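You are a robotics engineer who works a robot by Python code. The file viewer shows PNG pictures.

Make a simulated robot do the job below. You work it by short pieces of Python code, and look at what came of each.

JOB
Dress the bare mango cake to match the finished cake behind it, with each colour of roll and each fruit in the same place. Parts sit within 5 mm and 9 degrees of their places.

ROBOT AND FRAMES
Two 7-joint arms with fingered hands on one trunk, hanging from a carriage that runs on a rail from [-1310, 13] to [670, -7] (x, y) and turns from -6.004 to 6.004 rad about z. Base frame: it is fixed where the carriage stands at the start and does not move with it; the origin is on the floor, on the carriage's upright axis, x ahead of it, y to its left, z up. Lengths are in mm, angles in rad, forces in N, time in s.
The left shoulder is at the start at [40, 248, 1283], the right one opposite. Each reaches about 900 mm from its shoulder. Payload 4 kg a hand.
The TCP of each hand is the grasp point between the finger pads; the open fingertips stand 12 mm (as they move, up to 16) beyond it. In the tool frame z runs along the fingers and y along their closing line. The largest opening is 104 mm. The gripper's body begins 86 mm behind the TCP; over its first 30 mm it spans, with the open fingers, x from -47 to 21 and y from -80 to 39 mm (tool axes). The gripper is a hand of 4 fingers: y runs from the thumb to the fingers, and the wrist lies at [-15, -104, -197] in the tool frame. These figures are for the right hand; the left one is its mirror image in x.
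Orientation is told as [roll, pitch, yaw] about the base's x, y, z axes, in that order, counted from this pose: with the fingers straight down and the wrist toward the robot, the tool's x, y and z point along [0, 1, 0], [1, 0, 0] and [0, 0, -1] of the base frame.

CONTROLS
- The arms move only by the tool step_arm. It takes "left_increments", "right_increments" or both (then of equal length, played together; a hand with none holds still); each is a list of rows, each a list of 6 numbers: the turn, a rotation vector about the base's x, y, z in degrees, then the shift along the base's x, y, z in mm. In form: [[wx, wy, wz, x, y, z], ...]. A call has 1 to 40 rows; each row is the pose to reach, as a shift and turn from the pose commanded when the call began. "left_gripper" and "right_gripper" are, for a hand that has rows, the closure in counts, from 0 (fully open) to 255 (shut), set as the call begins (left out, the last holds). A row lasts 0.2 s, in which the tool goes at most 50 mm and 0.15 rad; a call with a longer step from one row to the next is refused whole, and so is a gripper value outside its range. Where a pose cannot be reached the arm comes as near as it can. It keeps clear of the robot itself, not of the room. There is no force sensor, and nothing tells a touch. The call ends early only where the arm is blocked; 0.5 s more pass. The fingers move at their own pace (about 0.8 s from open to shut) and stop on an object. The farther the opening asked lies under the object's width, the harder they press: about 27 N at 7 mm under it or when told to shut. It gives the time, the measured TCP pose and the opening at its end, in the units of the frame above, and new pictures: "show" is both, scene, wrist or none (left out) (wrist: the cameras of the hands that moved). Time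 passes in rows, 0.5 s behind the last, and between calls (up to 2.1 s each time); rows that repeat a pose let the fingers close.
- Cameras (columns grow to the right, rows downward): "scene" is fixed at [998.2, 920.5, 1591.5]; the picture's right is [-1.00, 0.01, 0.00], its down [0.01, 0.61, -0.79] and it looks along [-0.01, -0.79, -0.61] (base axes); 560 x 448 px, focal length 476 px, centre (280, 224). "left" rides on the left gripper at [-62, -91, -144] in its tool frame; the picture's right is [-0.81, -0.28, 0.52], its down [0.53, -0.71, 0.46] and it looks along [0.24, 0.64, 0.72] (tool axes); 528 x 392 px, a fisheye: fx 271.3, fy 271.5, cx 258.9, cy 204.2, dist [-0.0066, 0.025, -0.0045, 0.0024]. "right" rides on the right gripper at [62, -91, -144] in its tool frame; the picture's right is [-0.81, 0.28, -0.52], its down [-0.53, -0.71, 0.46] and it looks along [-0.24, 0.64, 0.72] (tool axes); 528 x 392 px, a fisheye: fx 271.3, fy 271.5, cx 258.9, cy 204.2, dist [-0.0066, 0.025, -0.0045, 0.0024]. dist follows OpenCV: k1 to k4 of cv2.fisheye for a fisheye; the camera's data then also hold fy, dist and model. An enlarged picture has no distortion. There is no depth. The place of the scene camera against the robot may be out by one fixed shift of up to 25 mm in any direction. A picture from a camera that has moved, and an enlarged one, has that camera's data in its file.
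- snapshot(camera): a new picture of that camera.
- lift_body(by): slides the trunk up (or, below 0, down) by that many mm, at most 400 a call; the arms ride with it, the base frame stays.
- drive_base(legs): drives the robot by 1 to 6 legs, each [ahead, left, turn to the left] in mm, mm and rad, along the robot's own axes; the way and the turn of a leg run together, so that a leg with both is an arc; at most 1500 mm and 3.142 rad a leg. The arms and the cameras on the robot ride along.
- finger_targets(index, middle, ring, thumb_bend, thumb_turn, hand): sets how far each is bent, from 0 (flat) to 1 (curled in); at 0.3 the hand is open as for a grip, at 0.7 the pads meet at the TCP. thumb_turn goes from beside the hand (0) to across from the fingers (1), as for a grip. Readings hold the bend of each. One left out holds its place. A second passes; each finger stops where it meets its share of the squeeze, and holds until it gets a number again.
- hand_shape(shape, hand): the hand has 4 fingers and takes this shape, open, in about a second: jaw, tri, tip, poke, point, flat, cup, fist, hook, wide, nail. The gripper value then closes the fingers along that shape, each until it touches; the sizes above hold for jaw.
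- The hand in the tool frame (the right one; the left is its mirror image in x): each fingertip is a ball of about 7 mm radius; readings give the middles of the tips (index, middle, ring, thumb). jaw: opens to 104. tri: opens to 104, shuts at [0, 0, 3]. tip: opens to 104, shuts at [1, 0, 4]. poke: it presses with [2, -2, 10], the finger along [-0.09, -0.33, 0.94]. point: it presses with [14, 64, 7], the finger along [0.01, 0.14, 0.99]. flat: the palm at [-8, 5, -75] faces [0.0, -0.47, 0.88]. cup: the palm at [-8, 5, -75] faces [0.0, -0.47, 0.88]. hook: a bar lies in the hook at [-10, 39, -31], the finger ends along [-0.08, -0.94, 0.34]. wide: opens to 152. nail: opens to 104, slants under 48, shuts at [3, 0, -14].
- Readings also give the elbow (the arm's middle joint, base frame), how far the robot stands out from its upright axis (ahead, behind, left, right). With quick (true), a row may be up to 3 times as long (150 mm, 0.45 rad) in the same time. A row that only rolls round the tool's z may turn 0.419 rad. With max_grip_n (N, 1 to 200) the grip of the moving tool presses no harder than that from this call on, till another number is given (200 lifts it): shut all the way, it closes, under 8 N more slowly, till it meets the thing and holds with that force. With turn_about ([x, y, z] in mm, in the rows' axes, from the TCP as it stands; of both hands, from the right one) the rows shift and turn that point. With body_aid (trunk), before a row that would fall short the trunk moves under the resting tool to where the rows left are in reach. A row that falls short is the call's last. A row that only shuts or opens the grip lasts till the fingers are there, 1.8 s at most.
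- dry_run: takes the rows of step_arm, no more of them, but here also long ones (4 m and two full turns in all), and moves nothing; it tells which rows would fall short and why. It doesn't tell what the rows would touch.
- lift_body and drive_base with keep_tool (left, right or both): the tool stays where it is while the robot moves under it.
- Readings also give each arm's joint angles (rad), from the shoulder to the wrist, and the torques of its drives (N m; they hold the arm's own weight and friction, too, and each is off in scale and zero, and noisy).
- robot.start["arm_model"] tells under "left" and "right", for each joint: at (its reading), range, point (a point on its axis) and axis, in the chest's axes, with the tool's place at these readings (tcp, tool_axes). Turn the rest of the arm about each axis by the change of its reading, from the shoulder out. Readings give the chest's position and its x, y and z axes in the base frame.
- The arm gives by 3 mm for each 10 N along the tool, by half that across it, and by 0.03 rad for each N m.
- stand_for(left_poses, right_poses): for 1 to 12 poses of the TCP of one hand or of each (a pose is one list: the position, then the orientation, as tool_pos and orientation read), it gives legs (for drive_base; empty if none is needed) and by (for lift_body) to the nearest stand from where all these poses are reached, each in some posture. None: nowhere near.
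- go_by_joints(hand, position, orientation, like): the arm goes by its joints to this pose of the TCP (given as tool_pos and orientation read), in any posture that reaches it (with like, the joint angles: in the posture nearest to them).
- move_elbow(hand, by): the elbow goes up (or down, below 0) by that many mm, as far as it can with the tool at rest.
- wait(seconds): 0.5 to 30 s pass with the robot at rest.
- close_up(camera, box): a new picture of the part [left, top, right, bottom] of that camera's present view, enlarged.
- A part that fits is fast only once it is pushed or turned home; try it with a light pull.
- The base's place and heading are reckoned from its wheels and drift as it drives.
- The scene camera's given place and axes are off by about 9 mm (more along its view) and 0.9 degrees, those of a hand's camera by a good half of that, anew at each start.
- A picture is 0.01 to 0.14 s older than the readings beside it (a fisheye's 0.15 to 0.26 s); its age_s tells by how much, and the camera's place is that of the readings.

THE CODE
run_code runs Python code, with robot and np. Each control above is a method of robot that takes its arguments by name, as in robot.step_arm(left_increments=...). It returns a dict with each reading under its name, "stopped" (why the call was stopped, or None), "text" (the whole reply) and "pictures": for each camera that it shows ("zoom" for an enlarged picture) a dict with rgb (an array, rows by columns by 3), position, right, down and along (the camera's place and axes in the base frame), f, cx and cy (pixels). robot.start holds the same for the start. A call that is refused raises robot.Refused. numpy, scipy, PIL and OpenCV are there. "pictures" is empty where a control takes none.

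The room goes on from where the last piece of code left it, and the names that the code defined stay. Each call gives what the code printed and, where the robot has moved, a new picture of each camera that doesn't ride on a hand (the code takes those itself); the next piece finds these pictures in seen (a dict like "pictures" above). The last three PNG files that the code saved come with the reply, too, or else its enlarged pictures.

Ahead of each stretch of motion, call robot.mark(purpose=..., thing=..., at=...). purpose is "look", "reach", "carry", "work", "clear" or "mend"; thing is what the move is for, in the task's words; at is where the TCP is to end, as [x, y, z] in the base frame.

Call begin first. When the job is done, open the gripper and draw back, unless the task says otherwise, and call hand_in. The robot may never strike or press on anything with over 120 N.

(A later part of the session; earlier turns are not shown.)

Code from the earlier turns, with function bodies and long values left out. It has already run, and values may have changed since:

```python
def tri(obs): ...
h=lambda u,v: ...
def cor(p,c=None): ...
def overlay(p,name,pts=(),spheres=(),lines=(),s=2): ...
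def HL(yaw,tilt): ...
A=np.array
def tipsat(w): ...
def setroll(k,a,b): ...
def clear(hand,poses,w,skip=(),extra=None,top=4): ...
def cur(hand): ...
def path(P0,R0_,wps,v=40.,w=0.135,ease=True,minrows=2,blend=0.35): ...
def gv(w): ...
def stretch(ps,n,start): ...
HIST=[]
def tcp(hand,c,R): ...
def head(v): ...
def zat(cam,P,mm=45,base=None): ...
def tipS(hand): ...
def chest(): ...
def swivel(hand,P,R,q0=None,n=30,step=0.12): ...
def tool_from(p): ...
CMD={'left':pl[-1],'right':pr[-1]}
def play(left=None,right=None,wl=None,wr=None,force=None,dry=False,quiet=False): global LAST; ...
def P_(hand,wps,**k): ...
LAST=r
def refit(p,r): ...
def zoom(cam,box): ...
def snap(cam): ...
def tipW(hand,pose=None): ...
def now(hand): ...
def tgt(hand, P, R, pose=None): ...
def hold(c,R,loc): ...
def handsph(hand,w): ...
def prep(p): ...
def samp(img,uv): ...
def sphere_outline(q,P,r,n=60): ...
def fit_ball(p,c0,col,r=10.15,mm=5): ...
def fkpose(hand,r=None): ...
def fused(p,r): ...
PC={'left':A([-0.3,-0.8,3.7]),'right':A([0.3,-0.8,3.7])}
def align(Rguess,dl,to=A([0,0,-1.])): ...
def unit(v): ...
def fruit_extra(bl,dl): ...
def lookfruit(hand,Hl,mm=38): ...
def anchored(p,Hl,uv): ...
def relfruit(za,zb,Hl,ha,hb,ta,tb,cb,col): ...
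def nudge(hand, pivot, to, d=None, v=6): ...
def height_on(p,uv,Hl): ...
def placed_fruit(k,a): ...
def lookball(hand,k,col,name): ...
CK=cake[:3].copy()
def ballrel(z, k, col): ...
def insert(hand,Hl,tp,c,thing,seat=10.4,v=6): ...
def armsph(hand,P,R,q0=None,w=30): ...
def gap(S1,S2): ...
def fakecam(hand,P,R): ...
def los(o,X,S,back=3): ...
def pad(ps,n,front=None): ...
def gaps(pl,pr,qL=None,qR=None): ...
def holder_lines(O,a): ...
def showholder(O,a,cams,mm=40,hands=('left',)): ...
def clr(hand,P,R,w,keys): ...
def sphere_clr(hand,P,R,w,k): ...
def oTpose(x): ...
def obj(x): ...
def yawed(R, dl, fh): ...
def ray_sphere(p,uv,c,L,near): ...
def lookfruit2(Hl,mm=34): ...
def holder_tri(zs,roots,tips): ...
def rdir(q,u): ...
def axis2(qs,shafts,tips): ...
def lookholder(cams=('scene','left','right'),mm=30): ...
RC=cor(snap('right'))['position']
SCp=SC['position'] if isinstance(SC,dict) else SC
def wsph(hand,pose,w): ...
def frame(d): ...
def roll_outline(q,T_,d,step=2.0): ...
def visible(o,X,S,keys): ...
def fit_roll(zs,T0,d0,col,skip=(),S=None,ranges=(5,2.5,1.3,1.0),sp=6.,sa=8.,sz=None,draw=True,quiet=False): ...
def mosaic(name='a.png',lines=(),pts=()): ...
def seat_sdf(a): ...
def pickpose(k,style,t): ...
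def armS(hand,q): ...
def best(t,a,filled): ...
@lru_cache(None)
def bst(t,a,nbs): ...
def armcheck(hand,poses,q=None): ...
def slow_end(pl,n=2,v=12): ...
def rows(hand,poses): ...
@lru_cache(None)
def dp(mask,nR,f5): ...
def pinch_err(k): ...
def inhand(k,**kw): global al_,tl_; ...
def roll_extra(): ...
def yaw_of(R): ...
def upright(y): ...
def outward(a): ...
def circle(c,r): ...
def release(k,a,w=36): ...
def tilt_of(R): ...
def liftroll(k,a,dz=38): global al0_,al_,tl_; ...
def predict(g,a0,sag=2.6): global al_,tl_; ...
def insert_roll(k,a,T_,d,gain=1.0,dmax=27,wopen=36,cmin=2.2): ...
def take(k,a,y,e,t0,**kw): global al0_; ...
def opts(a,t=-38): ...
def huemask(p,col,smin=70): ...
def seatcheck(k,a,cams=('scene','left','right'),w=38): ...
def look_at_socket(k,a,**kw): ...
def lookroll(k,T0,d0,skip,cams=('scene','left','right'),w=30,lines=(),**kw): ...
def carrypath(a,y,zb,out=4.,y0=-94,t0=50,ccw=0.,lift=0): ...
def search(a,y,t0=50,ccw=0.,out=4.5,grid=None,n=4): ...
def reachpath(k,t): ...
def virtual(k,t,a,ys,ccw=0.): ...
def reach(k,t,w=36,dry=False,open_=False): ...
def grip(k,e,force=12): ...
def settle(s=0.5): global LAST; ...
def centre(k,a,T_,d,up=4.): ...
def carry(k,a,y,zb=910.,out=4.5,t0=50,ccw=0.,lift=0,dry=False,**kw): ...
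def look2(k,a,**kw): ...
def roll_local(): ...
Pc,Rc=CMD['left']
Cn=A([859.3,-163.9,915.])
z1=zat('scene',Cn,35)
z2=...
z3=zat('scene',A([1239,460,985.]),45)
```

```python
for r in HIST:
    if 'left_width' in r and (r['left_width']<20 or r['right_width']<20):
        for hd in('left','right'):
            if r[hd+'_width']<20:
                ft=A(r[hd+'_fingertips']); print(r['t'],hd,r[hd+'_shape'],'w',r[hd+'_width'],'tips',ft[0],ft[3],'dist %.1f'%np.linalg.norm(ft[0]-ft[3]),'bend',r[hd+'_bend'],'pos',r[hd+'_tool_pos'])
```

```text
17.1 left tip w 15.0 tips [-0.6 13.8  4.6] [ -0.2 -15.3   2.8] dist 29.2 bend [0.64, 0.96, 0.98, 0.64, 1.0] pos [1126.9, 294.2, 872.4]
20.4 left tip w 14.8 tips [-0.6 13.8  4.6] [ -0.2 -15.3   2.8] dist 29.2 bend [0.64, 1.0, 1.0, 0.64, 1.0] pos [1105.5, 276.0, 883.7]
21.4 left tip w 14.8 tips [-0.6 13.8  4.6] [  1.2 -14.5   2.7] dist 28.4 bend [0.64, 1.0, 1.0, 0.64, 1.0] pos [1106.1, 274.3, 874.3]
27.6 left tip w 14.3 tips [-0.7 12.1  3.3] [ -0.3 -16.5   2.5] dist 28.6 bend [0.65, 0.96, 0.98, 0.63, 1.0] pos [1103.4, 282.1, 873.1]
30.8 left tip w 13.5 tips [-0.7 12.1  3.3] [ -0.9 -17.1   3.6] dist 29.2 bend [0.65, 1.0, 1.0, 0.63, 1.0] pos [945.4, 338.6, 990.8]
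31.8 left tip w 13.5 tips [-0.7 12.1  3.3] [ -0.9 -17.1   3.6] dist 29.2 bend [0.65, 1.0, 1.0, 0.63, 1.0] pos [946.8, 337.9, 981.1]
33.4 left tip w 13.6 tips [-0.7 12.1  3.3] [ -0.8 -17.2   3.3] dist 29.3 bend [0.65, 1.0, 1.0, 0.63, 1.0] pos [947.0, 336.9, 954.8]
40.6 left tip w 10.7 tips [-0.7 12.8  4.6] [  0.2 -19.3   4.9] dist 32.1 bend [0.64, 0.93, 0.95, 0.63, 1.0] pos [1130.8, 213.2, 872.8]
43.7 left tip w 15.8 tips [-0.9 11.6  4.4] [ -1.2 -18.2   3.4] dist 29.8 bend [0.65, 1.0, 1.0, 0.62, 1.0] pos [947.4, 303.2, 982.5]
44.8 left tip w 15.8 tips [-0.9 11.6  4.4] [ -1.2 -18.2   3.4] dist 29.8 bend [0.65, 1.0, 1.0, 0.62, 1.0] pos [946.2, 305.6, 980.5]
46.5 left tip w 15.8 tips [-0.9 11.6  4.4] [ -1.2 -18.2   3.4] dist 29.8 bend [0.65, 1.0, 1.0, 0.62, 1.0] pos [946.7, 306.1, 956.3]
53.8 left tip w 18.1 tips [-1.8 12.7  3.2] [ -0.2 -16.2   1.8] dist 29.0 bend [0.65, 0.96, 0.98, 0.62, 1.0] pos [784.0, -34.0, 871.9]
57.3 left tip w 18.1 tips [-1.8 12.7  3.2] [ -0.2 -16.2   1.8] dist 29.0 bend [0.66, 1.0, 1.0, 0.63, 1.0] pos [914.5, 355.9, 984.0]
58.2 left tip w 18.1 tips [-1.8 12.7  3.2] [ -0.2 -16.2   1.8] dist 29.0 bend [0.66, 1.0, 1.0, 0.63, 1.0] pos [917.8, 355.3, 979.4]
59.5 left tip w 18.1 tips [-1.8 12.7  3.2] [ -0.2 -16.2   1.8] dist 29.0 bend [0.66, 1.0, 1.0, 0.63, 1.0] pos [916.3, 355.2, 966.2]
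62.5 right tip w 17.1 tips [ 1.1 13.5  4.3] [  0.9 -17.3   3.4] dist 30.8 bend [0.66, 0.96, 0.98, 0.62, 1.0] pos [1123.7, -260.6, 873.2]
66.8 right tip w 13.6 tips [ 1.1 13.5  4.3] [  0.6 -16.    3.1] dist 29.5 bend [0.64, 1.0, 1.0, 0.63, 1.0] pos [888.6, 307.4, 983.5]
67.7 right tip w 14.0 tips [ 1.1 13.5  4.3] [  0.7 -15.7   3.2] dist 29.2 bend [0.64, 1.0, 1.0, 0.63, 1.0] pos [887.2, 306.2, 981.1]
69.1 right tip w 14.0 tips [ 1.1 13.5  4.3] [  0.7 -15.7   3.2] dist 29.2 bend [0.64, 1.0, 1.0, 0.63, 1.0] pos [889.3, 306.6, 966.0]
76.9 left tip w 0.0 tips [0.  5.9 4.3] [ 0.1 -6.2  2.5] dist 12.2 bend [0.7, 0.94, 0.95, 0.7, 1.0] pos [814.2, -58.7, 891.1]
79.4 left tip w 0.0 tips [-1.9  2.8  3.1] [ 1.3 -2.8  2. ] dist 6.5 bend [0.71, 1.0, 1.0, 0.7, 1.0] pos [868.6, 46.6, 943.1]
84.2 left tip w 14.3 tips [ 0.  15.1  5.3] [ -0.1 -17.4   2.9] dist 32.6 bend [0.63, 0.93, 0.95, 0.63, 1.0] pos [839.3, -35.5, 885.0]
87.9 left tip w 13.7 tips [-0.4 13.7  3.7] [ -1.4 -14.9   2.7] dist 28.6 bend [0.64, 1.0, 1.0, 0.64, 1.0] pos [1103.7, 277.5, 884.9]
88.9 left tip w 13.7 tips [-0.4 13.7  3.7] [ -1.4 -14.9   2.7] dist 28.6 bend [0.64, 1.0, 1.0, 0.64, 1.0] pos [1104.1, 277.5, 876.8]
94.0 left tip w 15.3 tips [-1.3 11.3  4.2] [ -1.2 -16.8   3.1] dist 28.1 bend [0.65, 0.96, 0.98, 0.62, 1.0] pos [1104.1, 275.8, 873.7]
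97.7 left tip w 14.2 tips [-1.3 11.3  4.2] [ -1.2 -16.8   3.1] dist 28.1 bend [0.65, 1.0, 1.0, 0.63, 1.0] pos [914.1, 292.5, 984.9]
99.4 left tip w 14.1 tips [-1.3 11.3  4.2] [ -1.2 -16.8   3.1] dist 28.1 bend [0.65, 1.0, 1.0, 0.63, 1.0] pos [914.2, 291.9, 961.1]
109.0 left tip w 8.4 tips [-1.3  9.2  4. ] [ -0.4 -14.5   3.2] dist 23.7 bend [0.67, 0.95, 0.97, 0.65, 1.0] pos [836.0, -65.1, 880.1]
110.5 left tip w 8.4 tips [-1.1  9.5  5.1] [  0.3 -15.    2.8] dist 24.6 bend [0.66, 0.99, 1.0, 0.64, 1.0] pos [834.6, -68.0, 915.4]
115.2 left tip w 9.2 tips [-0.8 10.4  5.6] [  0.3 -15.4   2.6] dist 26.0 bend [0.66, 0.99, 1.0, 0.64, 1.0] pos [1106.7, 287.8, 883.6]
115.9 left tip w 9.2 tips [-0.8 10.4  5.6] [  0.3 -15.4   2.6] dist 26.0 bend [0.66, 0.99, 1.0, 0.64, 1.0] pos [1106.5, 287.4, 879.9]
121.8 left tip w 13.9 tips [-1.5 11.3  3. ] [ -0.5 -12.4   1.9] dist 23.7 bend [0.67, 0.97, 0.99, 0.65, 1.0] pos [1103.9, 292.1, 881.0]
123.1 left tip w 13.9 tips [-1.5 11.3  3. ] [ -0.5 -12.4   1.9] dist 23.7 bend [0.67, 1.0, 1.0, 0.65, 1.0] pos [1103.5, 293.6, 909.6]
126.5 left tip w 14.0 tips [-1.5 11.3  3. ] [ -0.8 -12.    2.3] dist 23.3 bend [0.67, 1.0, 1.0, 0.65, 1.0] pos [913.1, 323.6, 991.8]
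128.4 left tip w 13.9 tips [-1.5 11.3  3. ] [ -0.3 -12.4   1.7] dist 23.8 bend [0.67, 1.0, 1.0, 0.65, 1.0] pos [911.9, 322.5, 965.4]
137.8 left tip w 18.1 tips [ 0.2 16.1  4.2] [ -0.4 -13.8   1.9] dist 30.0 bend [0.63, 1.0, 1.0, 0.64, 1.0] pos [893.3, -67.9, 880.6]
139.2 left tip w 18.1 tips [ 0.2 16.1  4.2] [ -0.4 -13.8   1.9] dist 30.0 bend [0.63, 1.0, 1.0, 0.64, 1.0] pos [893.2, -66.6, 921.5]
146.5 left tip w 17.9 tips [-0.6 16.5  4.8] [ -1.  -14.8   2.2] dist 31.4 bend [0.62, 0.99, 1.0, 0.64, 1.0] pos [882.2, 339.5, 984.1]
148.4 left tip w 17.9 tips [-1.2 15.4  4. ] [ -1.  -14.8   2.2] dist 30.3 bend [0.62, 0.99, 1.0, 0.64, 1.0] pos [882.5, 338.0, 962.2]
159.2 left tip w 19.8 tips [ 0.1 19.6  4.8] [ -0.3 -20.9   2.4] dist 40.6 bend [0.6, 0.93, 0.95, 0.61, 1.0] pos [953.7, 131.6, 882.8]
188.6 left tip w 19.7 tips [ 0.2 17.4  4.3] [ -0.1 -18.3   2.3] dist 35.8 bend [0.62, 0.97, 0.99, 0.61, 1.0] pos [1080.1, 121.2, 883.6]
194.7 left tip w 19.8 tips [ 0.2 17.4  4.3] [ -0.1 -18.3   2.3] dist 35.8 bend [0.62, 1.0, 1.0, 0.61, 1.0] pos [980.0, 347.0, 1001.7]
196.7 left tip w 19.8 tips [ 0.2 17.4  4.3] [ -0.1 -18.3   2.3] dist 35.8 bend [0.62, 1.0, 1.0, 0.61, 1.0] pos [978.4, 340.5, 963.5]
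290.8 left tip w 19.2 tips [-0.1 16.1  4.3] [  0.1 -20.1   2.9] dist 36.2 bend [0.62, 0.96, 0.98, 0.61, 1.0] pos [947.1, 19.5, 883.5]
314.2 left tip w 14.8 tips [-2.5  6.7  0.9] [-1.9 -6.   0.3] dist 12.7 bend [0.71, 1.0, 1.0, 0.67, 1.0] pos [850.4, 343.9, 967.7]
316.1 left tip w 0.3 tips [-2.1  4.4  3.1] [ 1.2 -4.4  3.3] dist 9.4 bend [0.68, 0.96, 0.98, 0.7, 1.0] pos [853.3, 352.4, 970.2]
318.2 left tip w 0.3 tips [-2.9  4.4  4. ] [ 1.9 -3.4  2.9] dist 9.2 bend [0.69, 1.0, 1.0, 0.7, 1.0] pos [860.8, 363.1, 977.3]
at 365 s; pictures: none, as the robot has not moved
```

```python
print(SCp,RC)
# triangulate the candle
tp,e=tri([(cor(z1),*h(590,262)),(cor(z2),*h(478,463))]); print('wax top',tp,e)
tp2,e=tri([(cor(z1),*h(592,210)),(cor(z2),*h(440,461))]); print('wick top',tp2,e)
tp3,e=tri([(cor(z1),*h(557,645)),(cor(z2),*h(702,482))]); print('hole',tp3,e)
```

```text
[ 990.17  929.29 1603.84] [1126.6  -152.32 1299.35]
wax top [ 859.49 -163.49  933.21] [0.2, 0.2]
wick top [ 859.48 -163.61  938.39] [0.0, 0.0]
hole [ 859.75 -163.1   895.26] [0.2, 0.2]
at 365 s; pictures: none, as the robot has not moved
```

```python
GR=A([859.5,-163.4,919.]); GC=A([CK[0],CK[1],941.1+71.5-14.])
q0=A(LAST['left_joint angles'])
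for yaw in (-60,-45,-30,-15,0,15):
  for tilt in (0,15):
    R=HL(yaw,tilt); out=[]
    Pc,Rc=CMD['left']
    pg=tcp('left',GR,R); pc=tcp('left',GC,R)
    pl=path(Pc,Rc,[(Pc+[0,0,45],Rc),(A([890,150,1030.]),HL(25,-10)),(pg[0]+[0,0,45],R),pg])
    s=armcheck('left',pl); r1=armcheck.res; qg=armcheck.q
    pl2=path(*pg,[(pg[0]+[0,0,50],R),(pc[0]+[0,-130,45],R),(pc[0]+[0,0,45],R),pc]); s2=armcheck('left',pl2,qg); r2=armcheck.res
    vis=[]
    for pose,X in((pg,GR),(pc,A([CK[0],CK[1],961]))):
        S=wsph('left',pose,8); lc=pose[0]+R@A([-62,-91,-144.])
        vis+= [round(los(o,X,S,back=12)) for o in (SCp,RC,lc)]
    print(yaw,tilt,np.round(r1,2),np.round(r2,2),vis,'q',qg.round(2),armcheck.q.round(2),clear('left',[pg],25,skip=('candle',),top=1),clear('left',[pc],25,top=1))
```

```text
-60 0 [127.     0.18   0.  ] [154.     0.36   0.  ] [-1, -2, 0, 13, 18, 6] q [ 0.44 -0.04 -1.32  1.58  0.39 -1.08  0.06] [ 0.47  0.96 -0.71  1.85  1.46 -1.09 -0.8 ] [(16.4, 'rack', 'row0', 's1')] [(30.8, 'pH', 'row0', 's1')]
-60 15 [127.     0.18   0.  ] [157.     0.31   0.  ] [0, -3, 0, 13, 18, 12] q [ 0.43 -0.06 -1.43  1.62  0.07 -1.12  0.14] [ 0.5   1.12 -0.88  2.03  1.25 -0.79 -0.71] [(16.4, 'rack', 'row0', 's0')] [(30.8, 'pH', 'row0', 's1')]
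-45 0 [127.     0.18   0.  ] [167.     0.33   0.  ] [1, -9, 0, 15, 19, 6] q [ 0.36 -0.06 -1.31  1.61  0.13 -1.14  0.34] [ 0.36  0.98 -0.64  1.95  1.26 -1.   -0.47] [(16.5, 'rack', 'row0', 's1')] [(30.8, 'pH', 'row0', 's1')]
-45 15 [127.     0.18   0.  ] [168.     0.26   0.  ] [2, -5, 0, 15, 19, 12] q [ 0.36 -0.12 -1.43  1.58 -0.14 -1.24  0.38] [ 0.36  1.08 -0.76  2.1   0.91 -0.84 -0.29] [(16.4, 'rack', 'row0', 's0')] [(30.8, 'pH', 'row0', 's1')]
-30 0 [127.     0.18   0.  ] [168.     0.29   0.  ] [4, -7, 0, 17, 20, 6] q [ 0.28 -0.11 -1.31  1.6  -0.1  -1.23  0.59] [ 0.24  0.95 -0.54  2.03  1.   -1.   -0.12] [(16.7, 'rack', 'row0', 's1')] [(30.8, 'pH', 'row0', 's1')]
-30 15 [127.     0.18   0.  ] [168.    0.2   0. ] [4, -7, 0, 17, 20, 12] q [ 0.3  -0.2  -1.42  1.51 -0.31 -1.36  0.6 ] [ 0.23  0.97 -0.64  2.16  0.62 -0.99  0.03] [(16.8, 'rack', 'row0', 's1')] [(30.8, 'pH', 'row0', 's1')]
-15 0 [127.     0.18   0.  ] [168.     0.23   0.  ] [6, -7, 0, 19, 21, 6] q [ 0.22 -0.17 -1.31  1.56 -0.29 -1.33  0.83] [ 0.13  0.86 -0.45  2.1   0.73 -1.08  0.18] [(17.0, 'rack', 'row0', 's1')] [(30.8, 'pH', 'row0', 's1')]
-15 15 [127.     0.11   0.  ] [168.     0.11   0.  ] [6, -5, 0, 19, 21, 12] q [ 0.25 -0.29 -1.4   1.41 -0.44 -1.49  0.8 ] [ 0.14  0.81 -0.55  2.19  0.37 -1.19  0.23] [(17.1, 'rack', 'row0', 's1')] [(30.8, 'pH', 'row0', 's1')]
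0 0 [127.     0.15   0.  ] [168.     0.15   0.  ] [8, -3, 0, 20, 23, 6] q [ 0.17 -0.24 -1.3   1.49 -0.46 -1.44  1.05] [ 0.05  0.72 -0.38  2.15  0.46 -1.23  0.41] [(17.1, 'rack', 'row0', 's1')] [(30.8, 'pH', 'row0', 's1')]
0 15 [127.     0.01   0.  ] [168.     0.01   0.  ] [8, -9, 0, 20, 23, 12] q [ 0.22 -0.39 -1.37  1.28 -0.55 -1.6   0.99] [ 0.09  0.64 -0.5   2.18  0.14 -1.38  0.38] [(17.1, 'rack', 'row0', 's1')] [(30.8, 'pH', 'row0', 's1')]
15 0 [127.     0.06   0.  ] [168.     0.06   0.  ] [4, -7, 0, 14, 25, 6] q [ 0.13 -0.33 -1.29  1.39 -0.59 -1.55  1.26] [ 0.01  0.56 -0.35  2.18  0.21 -1.38  0.58] [(16.9, 'rack', 'row0', 's1')] [(30.8, 'pH', 'row0', 's1')]
15 15 [114.     0.    69.07] [132.    0.   62.3] [6, -3, 0, 18, 25, 12] q [ 0.31 -0.4  -1.42  1.13 -0.45 -1.76  1.26] [ 0.27  0.7  -0.72  2.15  0.08 -1.55  0.76] [(17.0, 'rack', 'row0', 's1')] [(30.8, 'pH', 'row0', 's1')]
at 365 s; pictures: none, as the robot has not moved
```

```python
RG=HL(-10,0); pg=tcp('left',GR,RG); Pc,Rc=CMD['left']
pl=slow_end(P_('left',[(Pc+[0,0,42],Rc),(A([890,160,1025.]),HL(28,-10)),(pg[0]+[0,10,55],RG),(pg[0]+[0,0,12],RG)]),3,14)
pl=path(Pc,Rc,[(Pc+[0,0,22],Rc)],v=14,ease=False)+slow_end(path(Pc+[0,0,22],Rc,[(Pc+[0,0,48],Rc),(A([890,160,1025.]),HL(28,-10)),(pg[0]+[0,10,55],RG),(pg[0]+[0,0,12],RG)]),3,14)
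print(len(pl),armcheck('left',pl)); print(clear('left',pl,39),clear('left',pl[2:],30))
d=play(left=pl,dry=True); print(d['text'][:200])
```

```text
27 arm clear [('s195', 119), ('s225', 124)] margin 0.18 err 0.0 elbow [ 592.  176. 1079.] q [ 0.21 -0.19 -1.31  1.57 -0.34 -1.4   0.89]
[(4.6, 's105', 'row0', 's0'), (9.2, 's135', 'row0', 's23'), (13.0, 'pgE', 'row0', 's1'), (13.6, 'candle', 'row26', 's1')] [(9.1, 'candle', 'row24', 's1'), (26.0, 's105', 'row0', 's1'), (28.4, 's135', 'row0', 's1'), (29.3, 'rack', 'row24', 's1')]
every row is in reach
left fingertips at the last pose, as now bent (base frame): [[886.0, -167.0, 932.0], [858.0, -153.0, 982.0], [857.0, -137.0, 991.0], [834.0, -159.0, 932.0]]
at 365 s; pictures: scene
```

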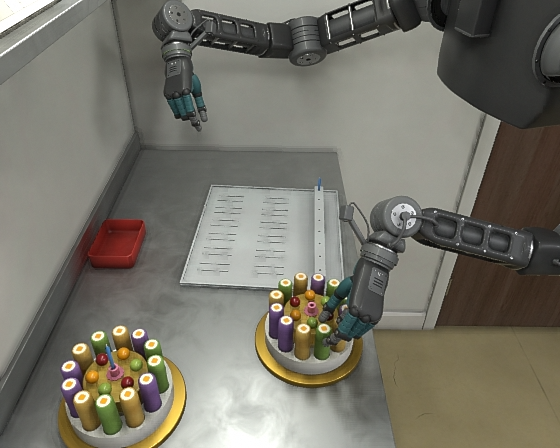

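```python
robot.mark(purpose='clear',thing='green roll',at=[float(x) for x in pl[3][0]])
play(left=pl[:4])
robot.mark(purpose='reach',thing='candle',at=[float(x) for x in pl[-1][0]])
pl2=slow_end(P_('left',[(A([890,160,1025.]),HL(28,-10)),(pg[0]+[0,10,55],RG),(pg[0]+[0,0,12],RG)]),3,14)
print(clear('left',pl2,25),CMD['left'][0])
play(left=pl2+[pl2[-1]],wl=22)
def showc(X,mm=30,name='a.png',pts=(),lines=(),cams=('scene','right','left'),tips=True):
    zs=[]; 
    ft=tipW('left')
    for cam,nm in zip(cams,('a.png','b.png','c.png')):
        z=zat(cam,X,mm); zs.append(z); overlay(z,nm,pts=pts,spheres=[(ft[0],7.),(ft[3],7.)] if tips else (),lines=lines,s=2)
    print('tips',ft[0],ft[3],'mid',(ft[0]+ft[3])/2); return zs
zs=showc(A([859.5,-163.4,925.]),32,pts=[tp,tp2,tp3])
```

```text
left t 366.4 err [-1.46  0.18  0.1 ] [ 0.24  0.08 -0.  ] w 34.9 tips [-0.1 26.3  4.8] [  0.1 -26.    2.7] q [-0.23  0.24 -0.27  2.26 -0.54 -1.48  1.72] elbow [ 438.  299. 1068.]
[(6.6, 'candle', 'row22', 's1'), (28.9, 'rack', 'row22', 's1'), (36.7, 's225', 'row2', 's1'), (36.8, 's255', 'row3', 's1')] [ 894.86  367.22 1018.4 ]
left t 371.7 err [-1.44  0.64  1.6 ] [0.02 0.11 0.15] w 19.6 tips [ 0.5 17.1  3.5] [ -0.4 -17.8   2.9] q [ 0.52 -0.15 -1.54  1.58 -0.08 -1.47  1.17] elbow [ 672.  211. 1108.]
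tips [ 875.6  -165.01  932.6 ] [ 841.06 -159.96  933.27] mid [ 858.33 -162.48  932.94]
at 372 s; pictures: scene, a.png, b.png, c.png
```

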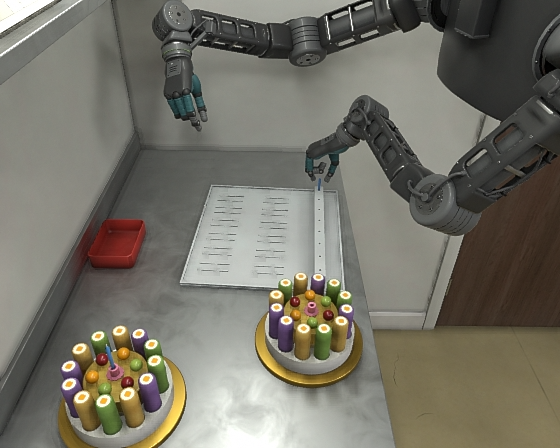

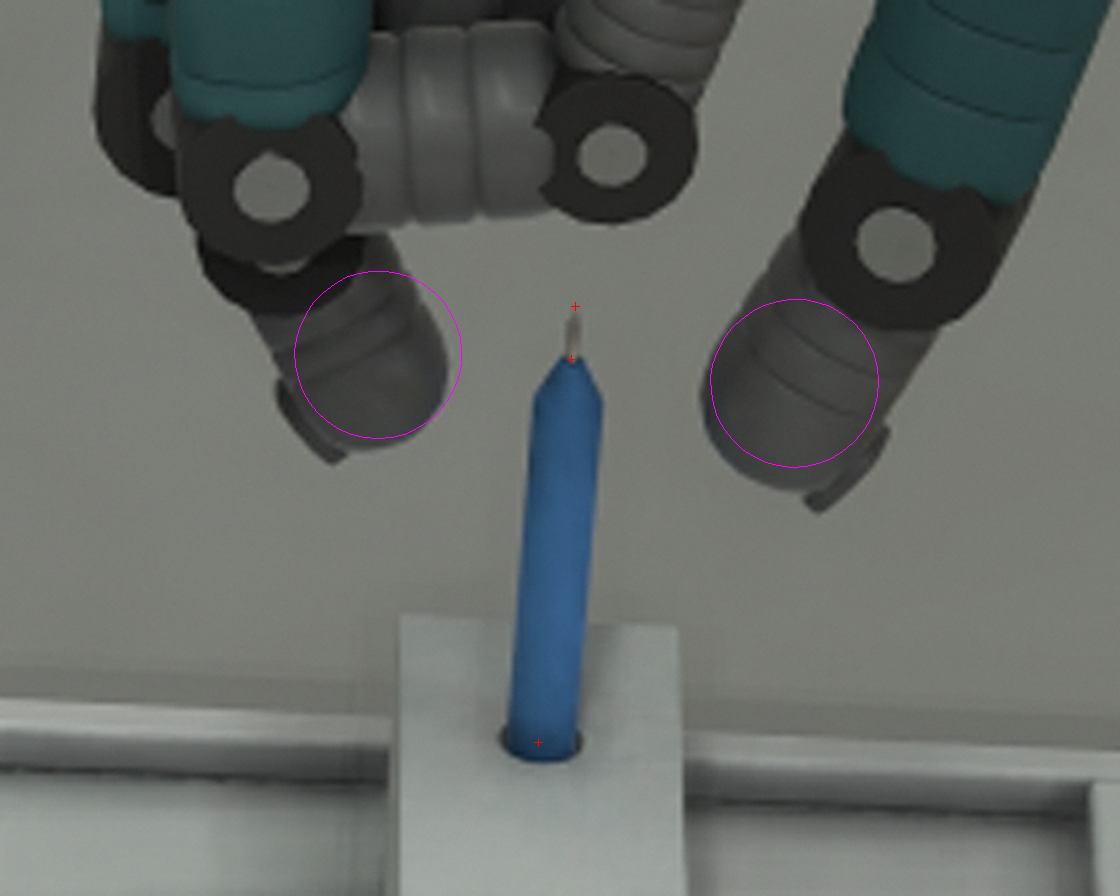

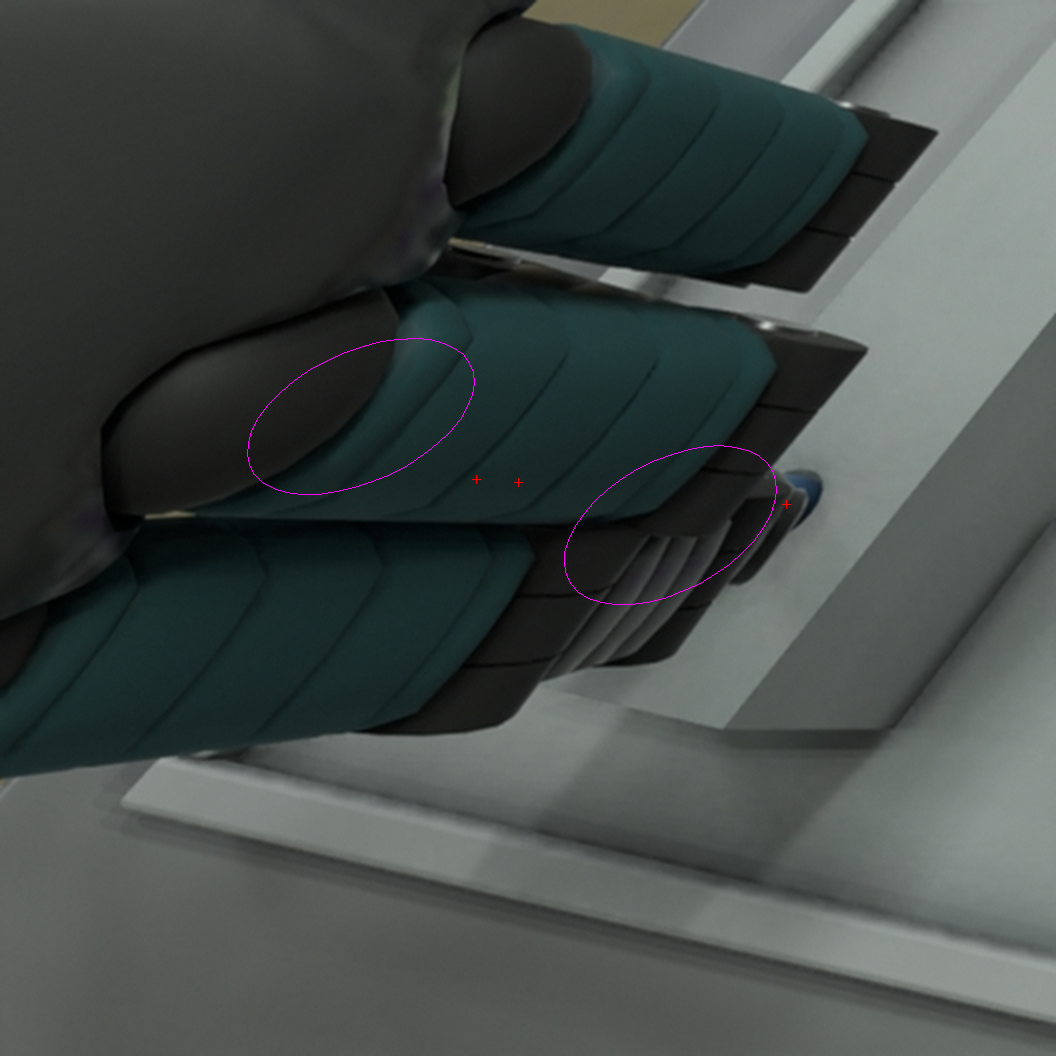

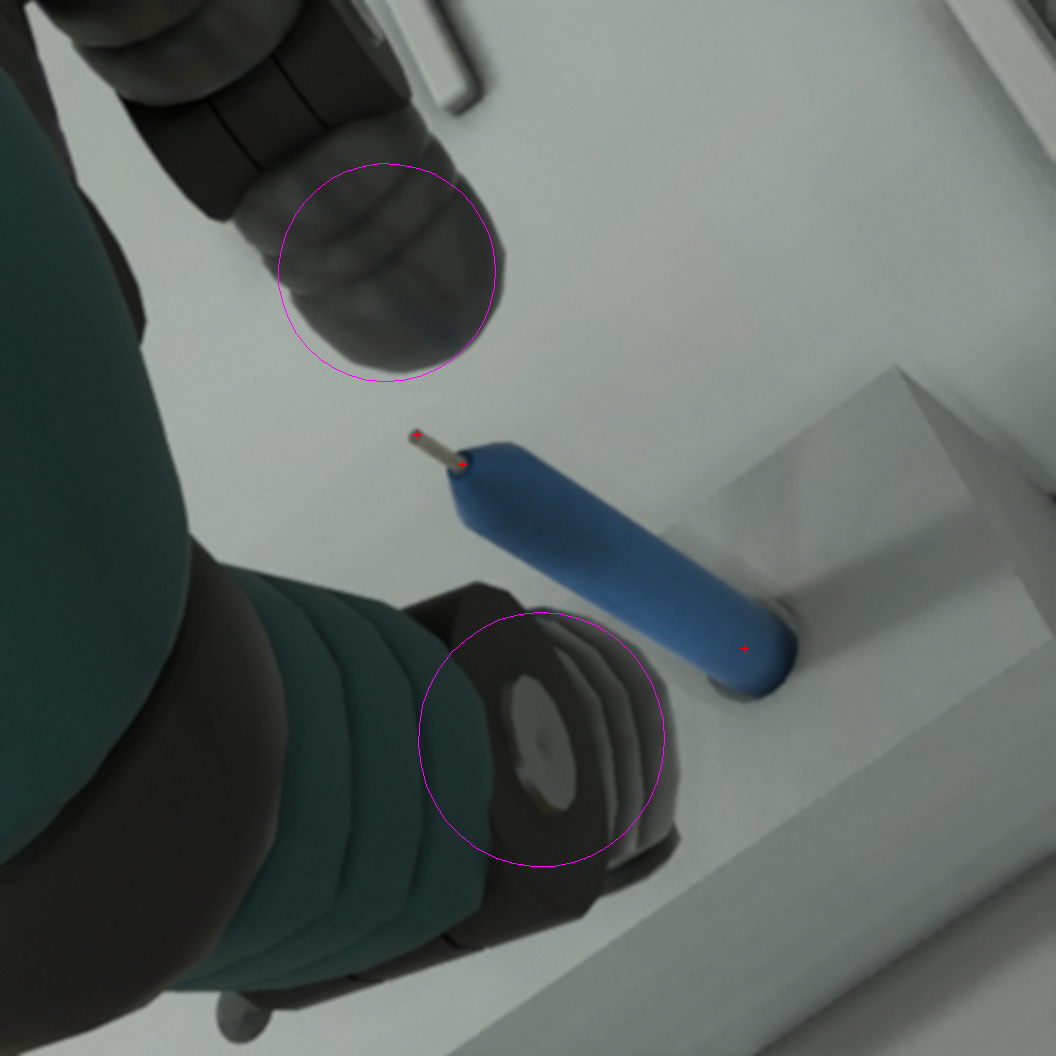

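```python
qs=[cor(zs[0]),cor(zs[2])]
def t2(a,b,qs=None): 
    X,e=tri([(qs[0],*h(*a)),(qs[1],*h(*b))]); return X,e
I,e1=t2((368,372),(400,268),qs); Tb,e2=t2((790,400),(549,738),qs); Ct,e3=t2((572,358),(460,463),qs); Cb,e4=t2((543,741),(752,647),qs)
print(I,e1,Tb,e2,Ct,e3,Cb,e4)
Pm,Rm=now('left')
for n,X in (('index',I),('thumb',Tb),('top',Ct),('hole',Cb)): print(n,(X-Pm)@Rm)
overlay(zs[0],'a.png',spheres=[(I,6.6),(Tb,7.3)],s=2); overlay(zs[2],'c.png',spheres=[(I,6.6),(Tb,7.3)],s=2)
print(Pm,CMD['left'][0])
```

```text
[ 876.47 -165.33  930.84] [0.2, 0.2] [ 841.49 -159.83  931.81] [0.2, 0.2] [ 859.5  -163.49  933.42] [0.0, 0.0] [ 859.44 -163.58  895.16] [0.1, 0.1]
index [ 0.33 18.01  5.26]
thumb [ -0.2  -17.39   4.36]
top [-0.74  0.98  2.72]
hole [-0.81  1.01 40.98]
[ 858.67 -162.59  936.14] [ 860.34 -163.24  934.7 ]
at 372 s; pictures: a.png, c.png
```

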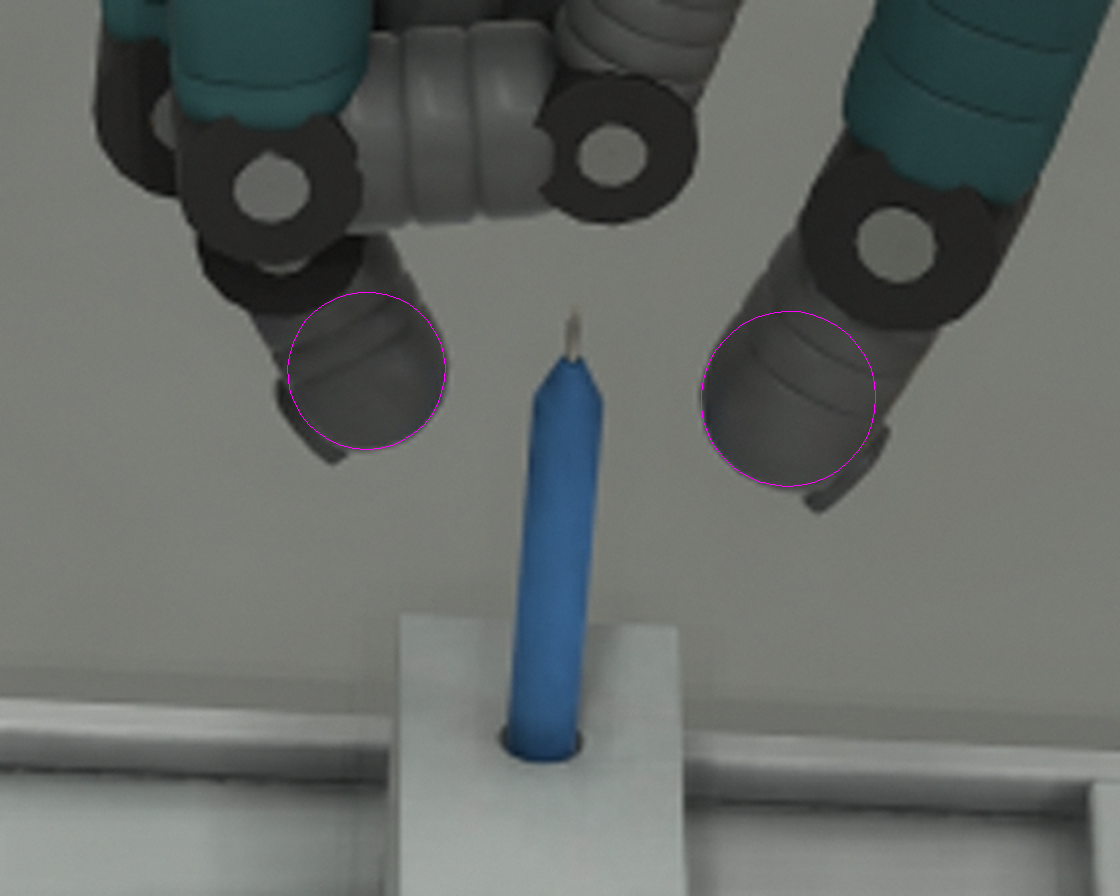

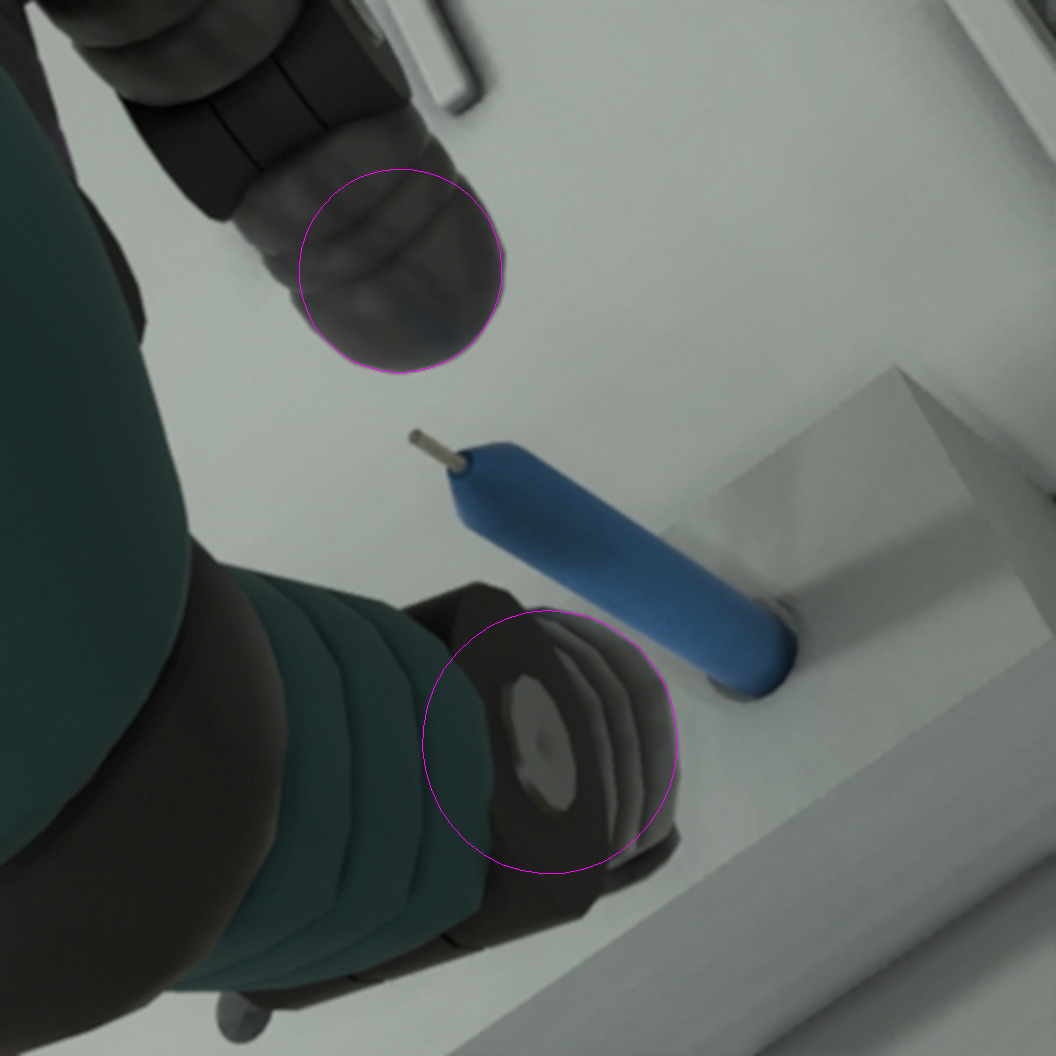

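```python
Pc,Rc=CMD['left']; Pn=Pc+Rc@A([-0.8,0.2,12.])
robot.mark(purpose='reach',thing='candle',at=[float(x) for x in Pn])
pl=P_('left',[(Pn,Rc)],v=7)
play(left=pl+[pl[-1]],wl=13,force=4)
zs=showc(A([859.5,-163.4,920.]),28,cams=('scene','left'))
```

```text
left t 372.8 err [ 0.1   0.17 -0.5 ] [-0.09  0.13  0.15] w 15.3 tips [-0.7 14.   3.6] [ -0.3 -14.7   3.3] q [ 0.5  -0.15 -1.54  1.54 -0.09 -1.43  1.18] elbow [ 668.  207. 1102.]
tips [ 874.45 -167.2   919.39] [ 846.23 -161.92  919.76] mid [ 860.34 -164.56  919.58]
at 373 s; pictures: scene, a.png, b.png
```

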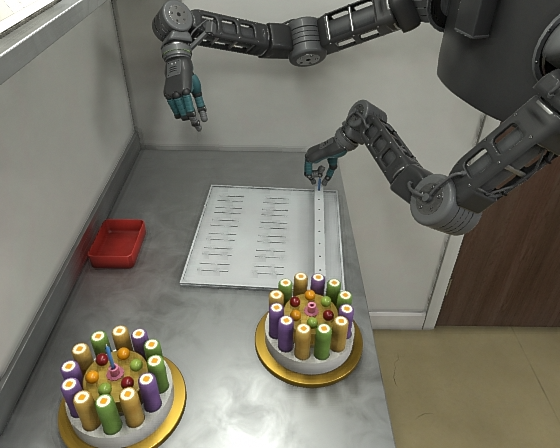

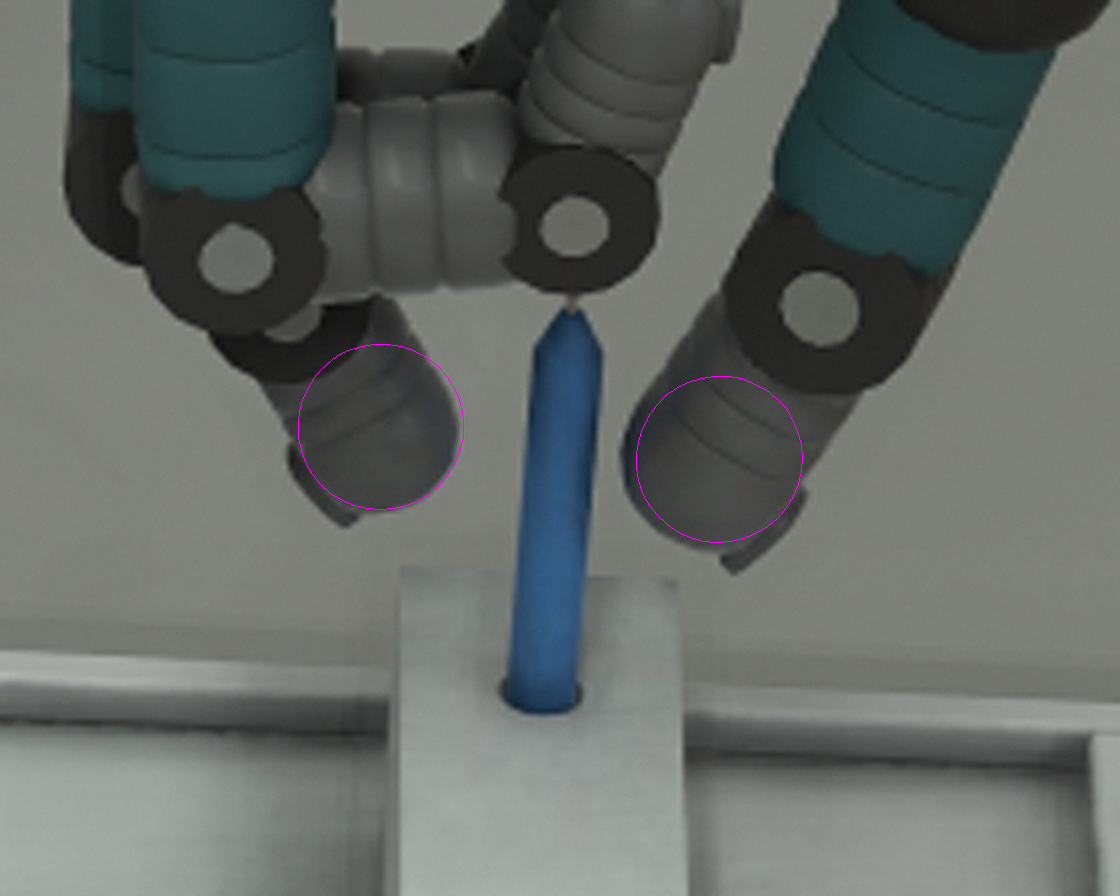

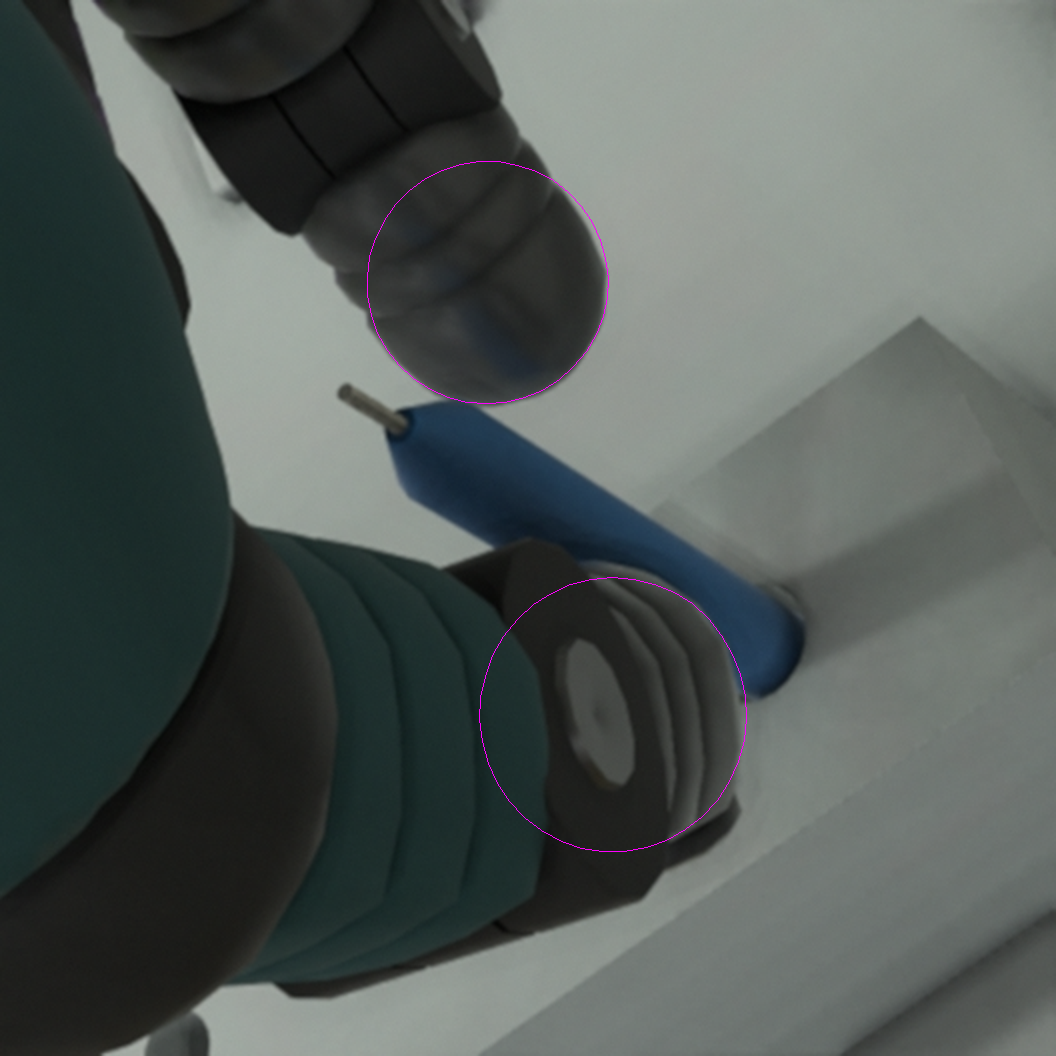

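```python
qs=[cor(zs[0]),cor(zs[1])]
I,e1=t2((378,433),(489,289),qs); Tb,e2=t2((710,460),(604,706),qs); Ct,e3=t2((572,309),(399,423),qs); Cb,e4=t2((543,692),(757,640),qs)
print(I,e1,Tb,e2,Ct,e3,Cb,e4)
Pm,Rm=now('left')
for n,X in (('index',I),('thumb',Tb),('top',Ct),('hole',Cb)): print(n,(X-Pm)@Rm)
overlay(zs[0],'a.png',spheres=[(I,6.7),(Tb,7.4)],s=2); overlay(zs[1],'c.png',spheres=[(I,6.7),(Tb,7.4)],s=2)
print(Pm,CMD['left'][0])
```

```text
[ 874.58 -166.94  918.86] [0.1, 0.1] [ 846.98 -161.69  919.8 ] [0.1, 0.1] [ 859.46 -163.57  933.43] [0.0, 0.0] [ 859.4  -163.75  895.13] [0.1, 0.1]
index [-0.41 14.09  4.13]
thumb [  0.06 -14.     3.26]
top [  0.31  -1.43 -10.4 ]
hole [ 0.18 -1.35 27.9 ]
[ 860.78 -164.13  923.02] [ 860.4  -164.07  922.7 ]
at 373 s; pictures: a.png, c.png
```

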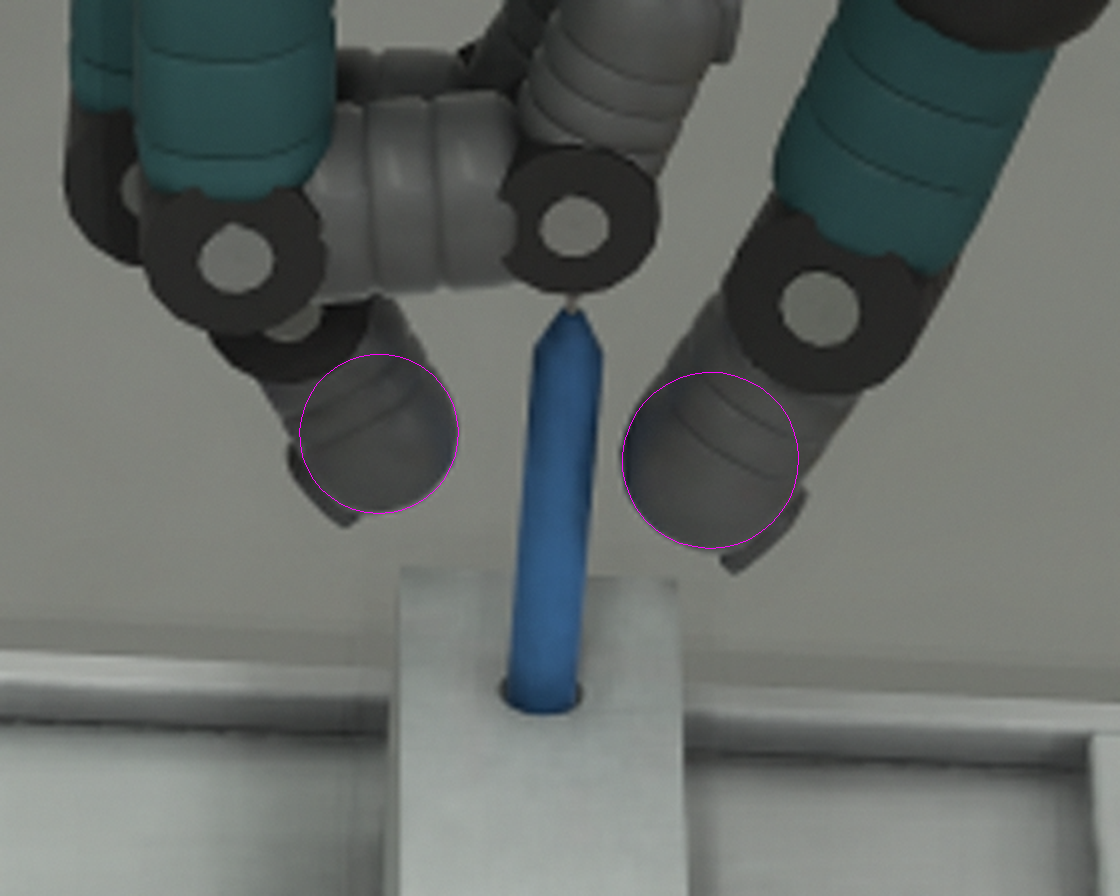

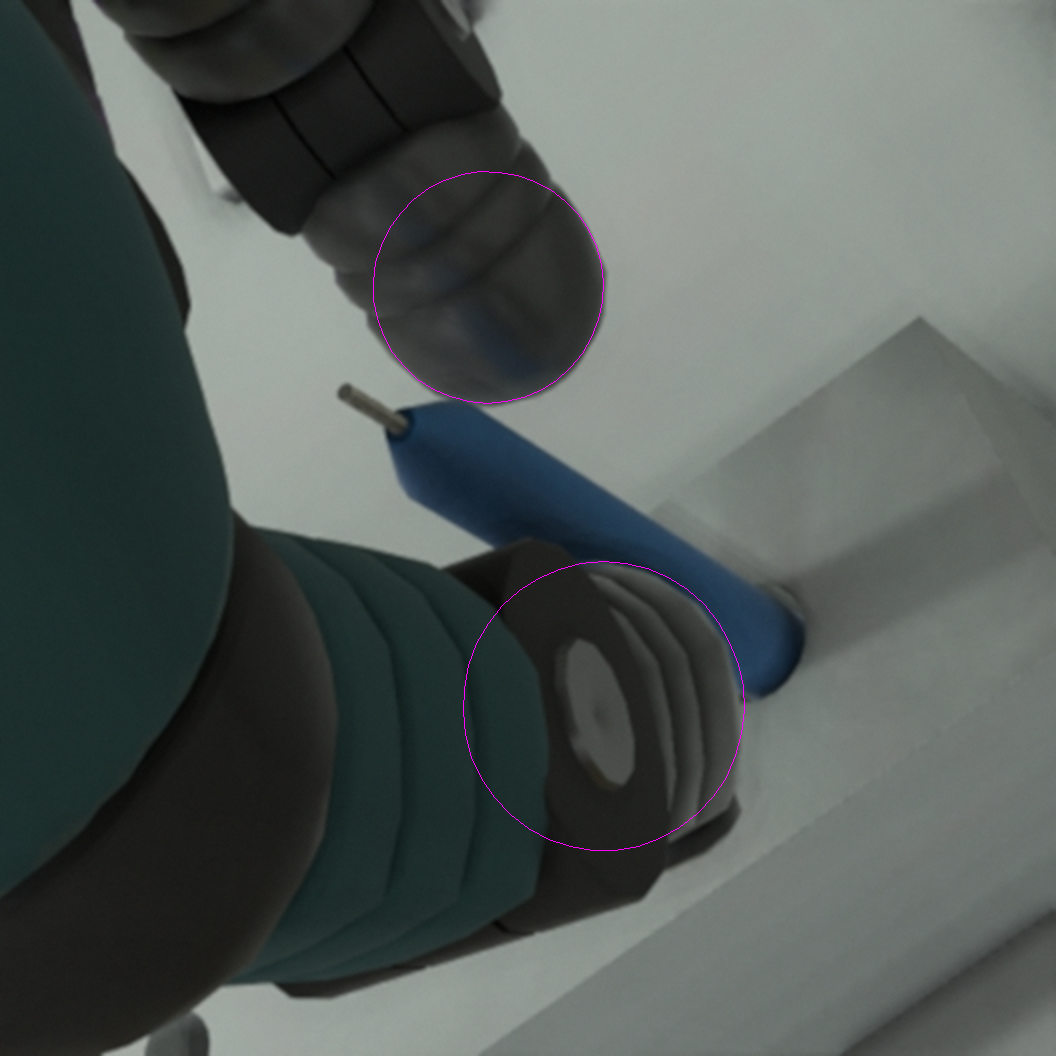

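```python
Pc,Rc=CMD['left']; Pn=Pc+Rc@A([0.4,-1.8,0.])
play(left=[(Pn,Rc)]*4,wl=2.5,force=4)
zs=showc(A([859.5,-163.4,920.]),28,cams=('scene','left'))
```

```text
left t 374.0 err [ 0.61 -1.34  1.1 ] [0.02 0.11 0.15] w 5.5 tips [-1.6  6.5  2.7] [ -0.1 -11.    3.3] q [ 0.5  -0.15 -1.54  1.54 -0.09 -1.44  1.18] elbow [ 666.  210. 1106.]
tips [ 865.26 -166.63  921.42] [ 848.27 -162.17  920.86] mid [ 856.76 -164.4   921.14]
at 374 s; pictures: scene, a.png, b.png
```

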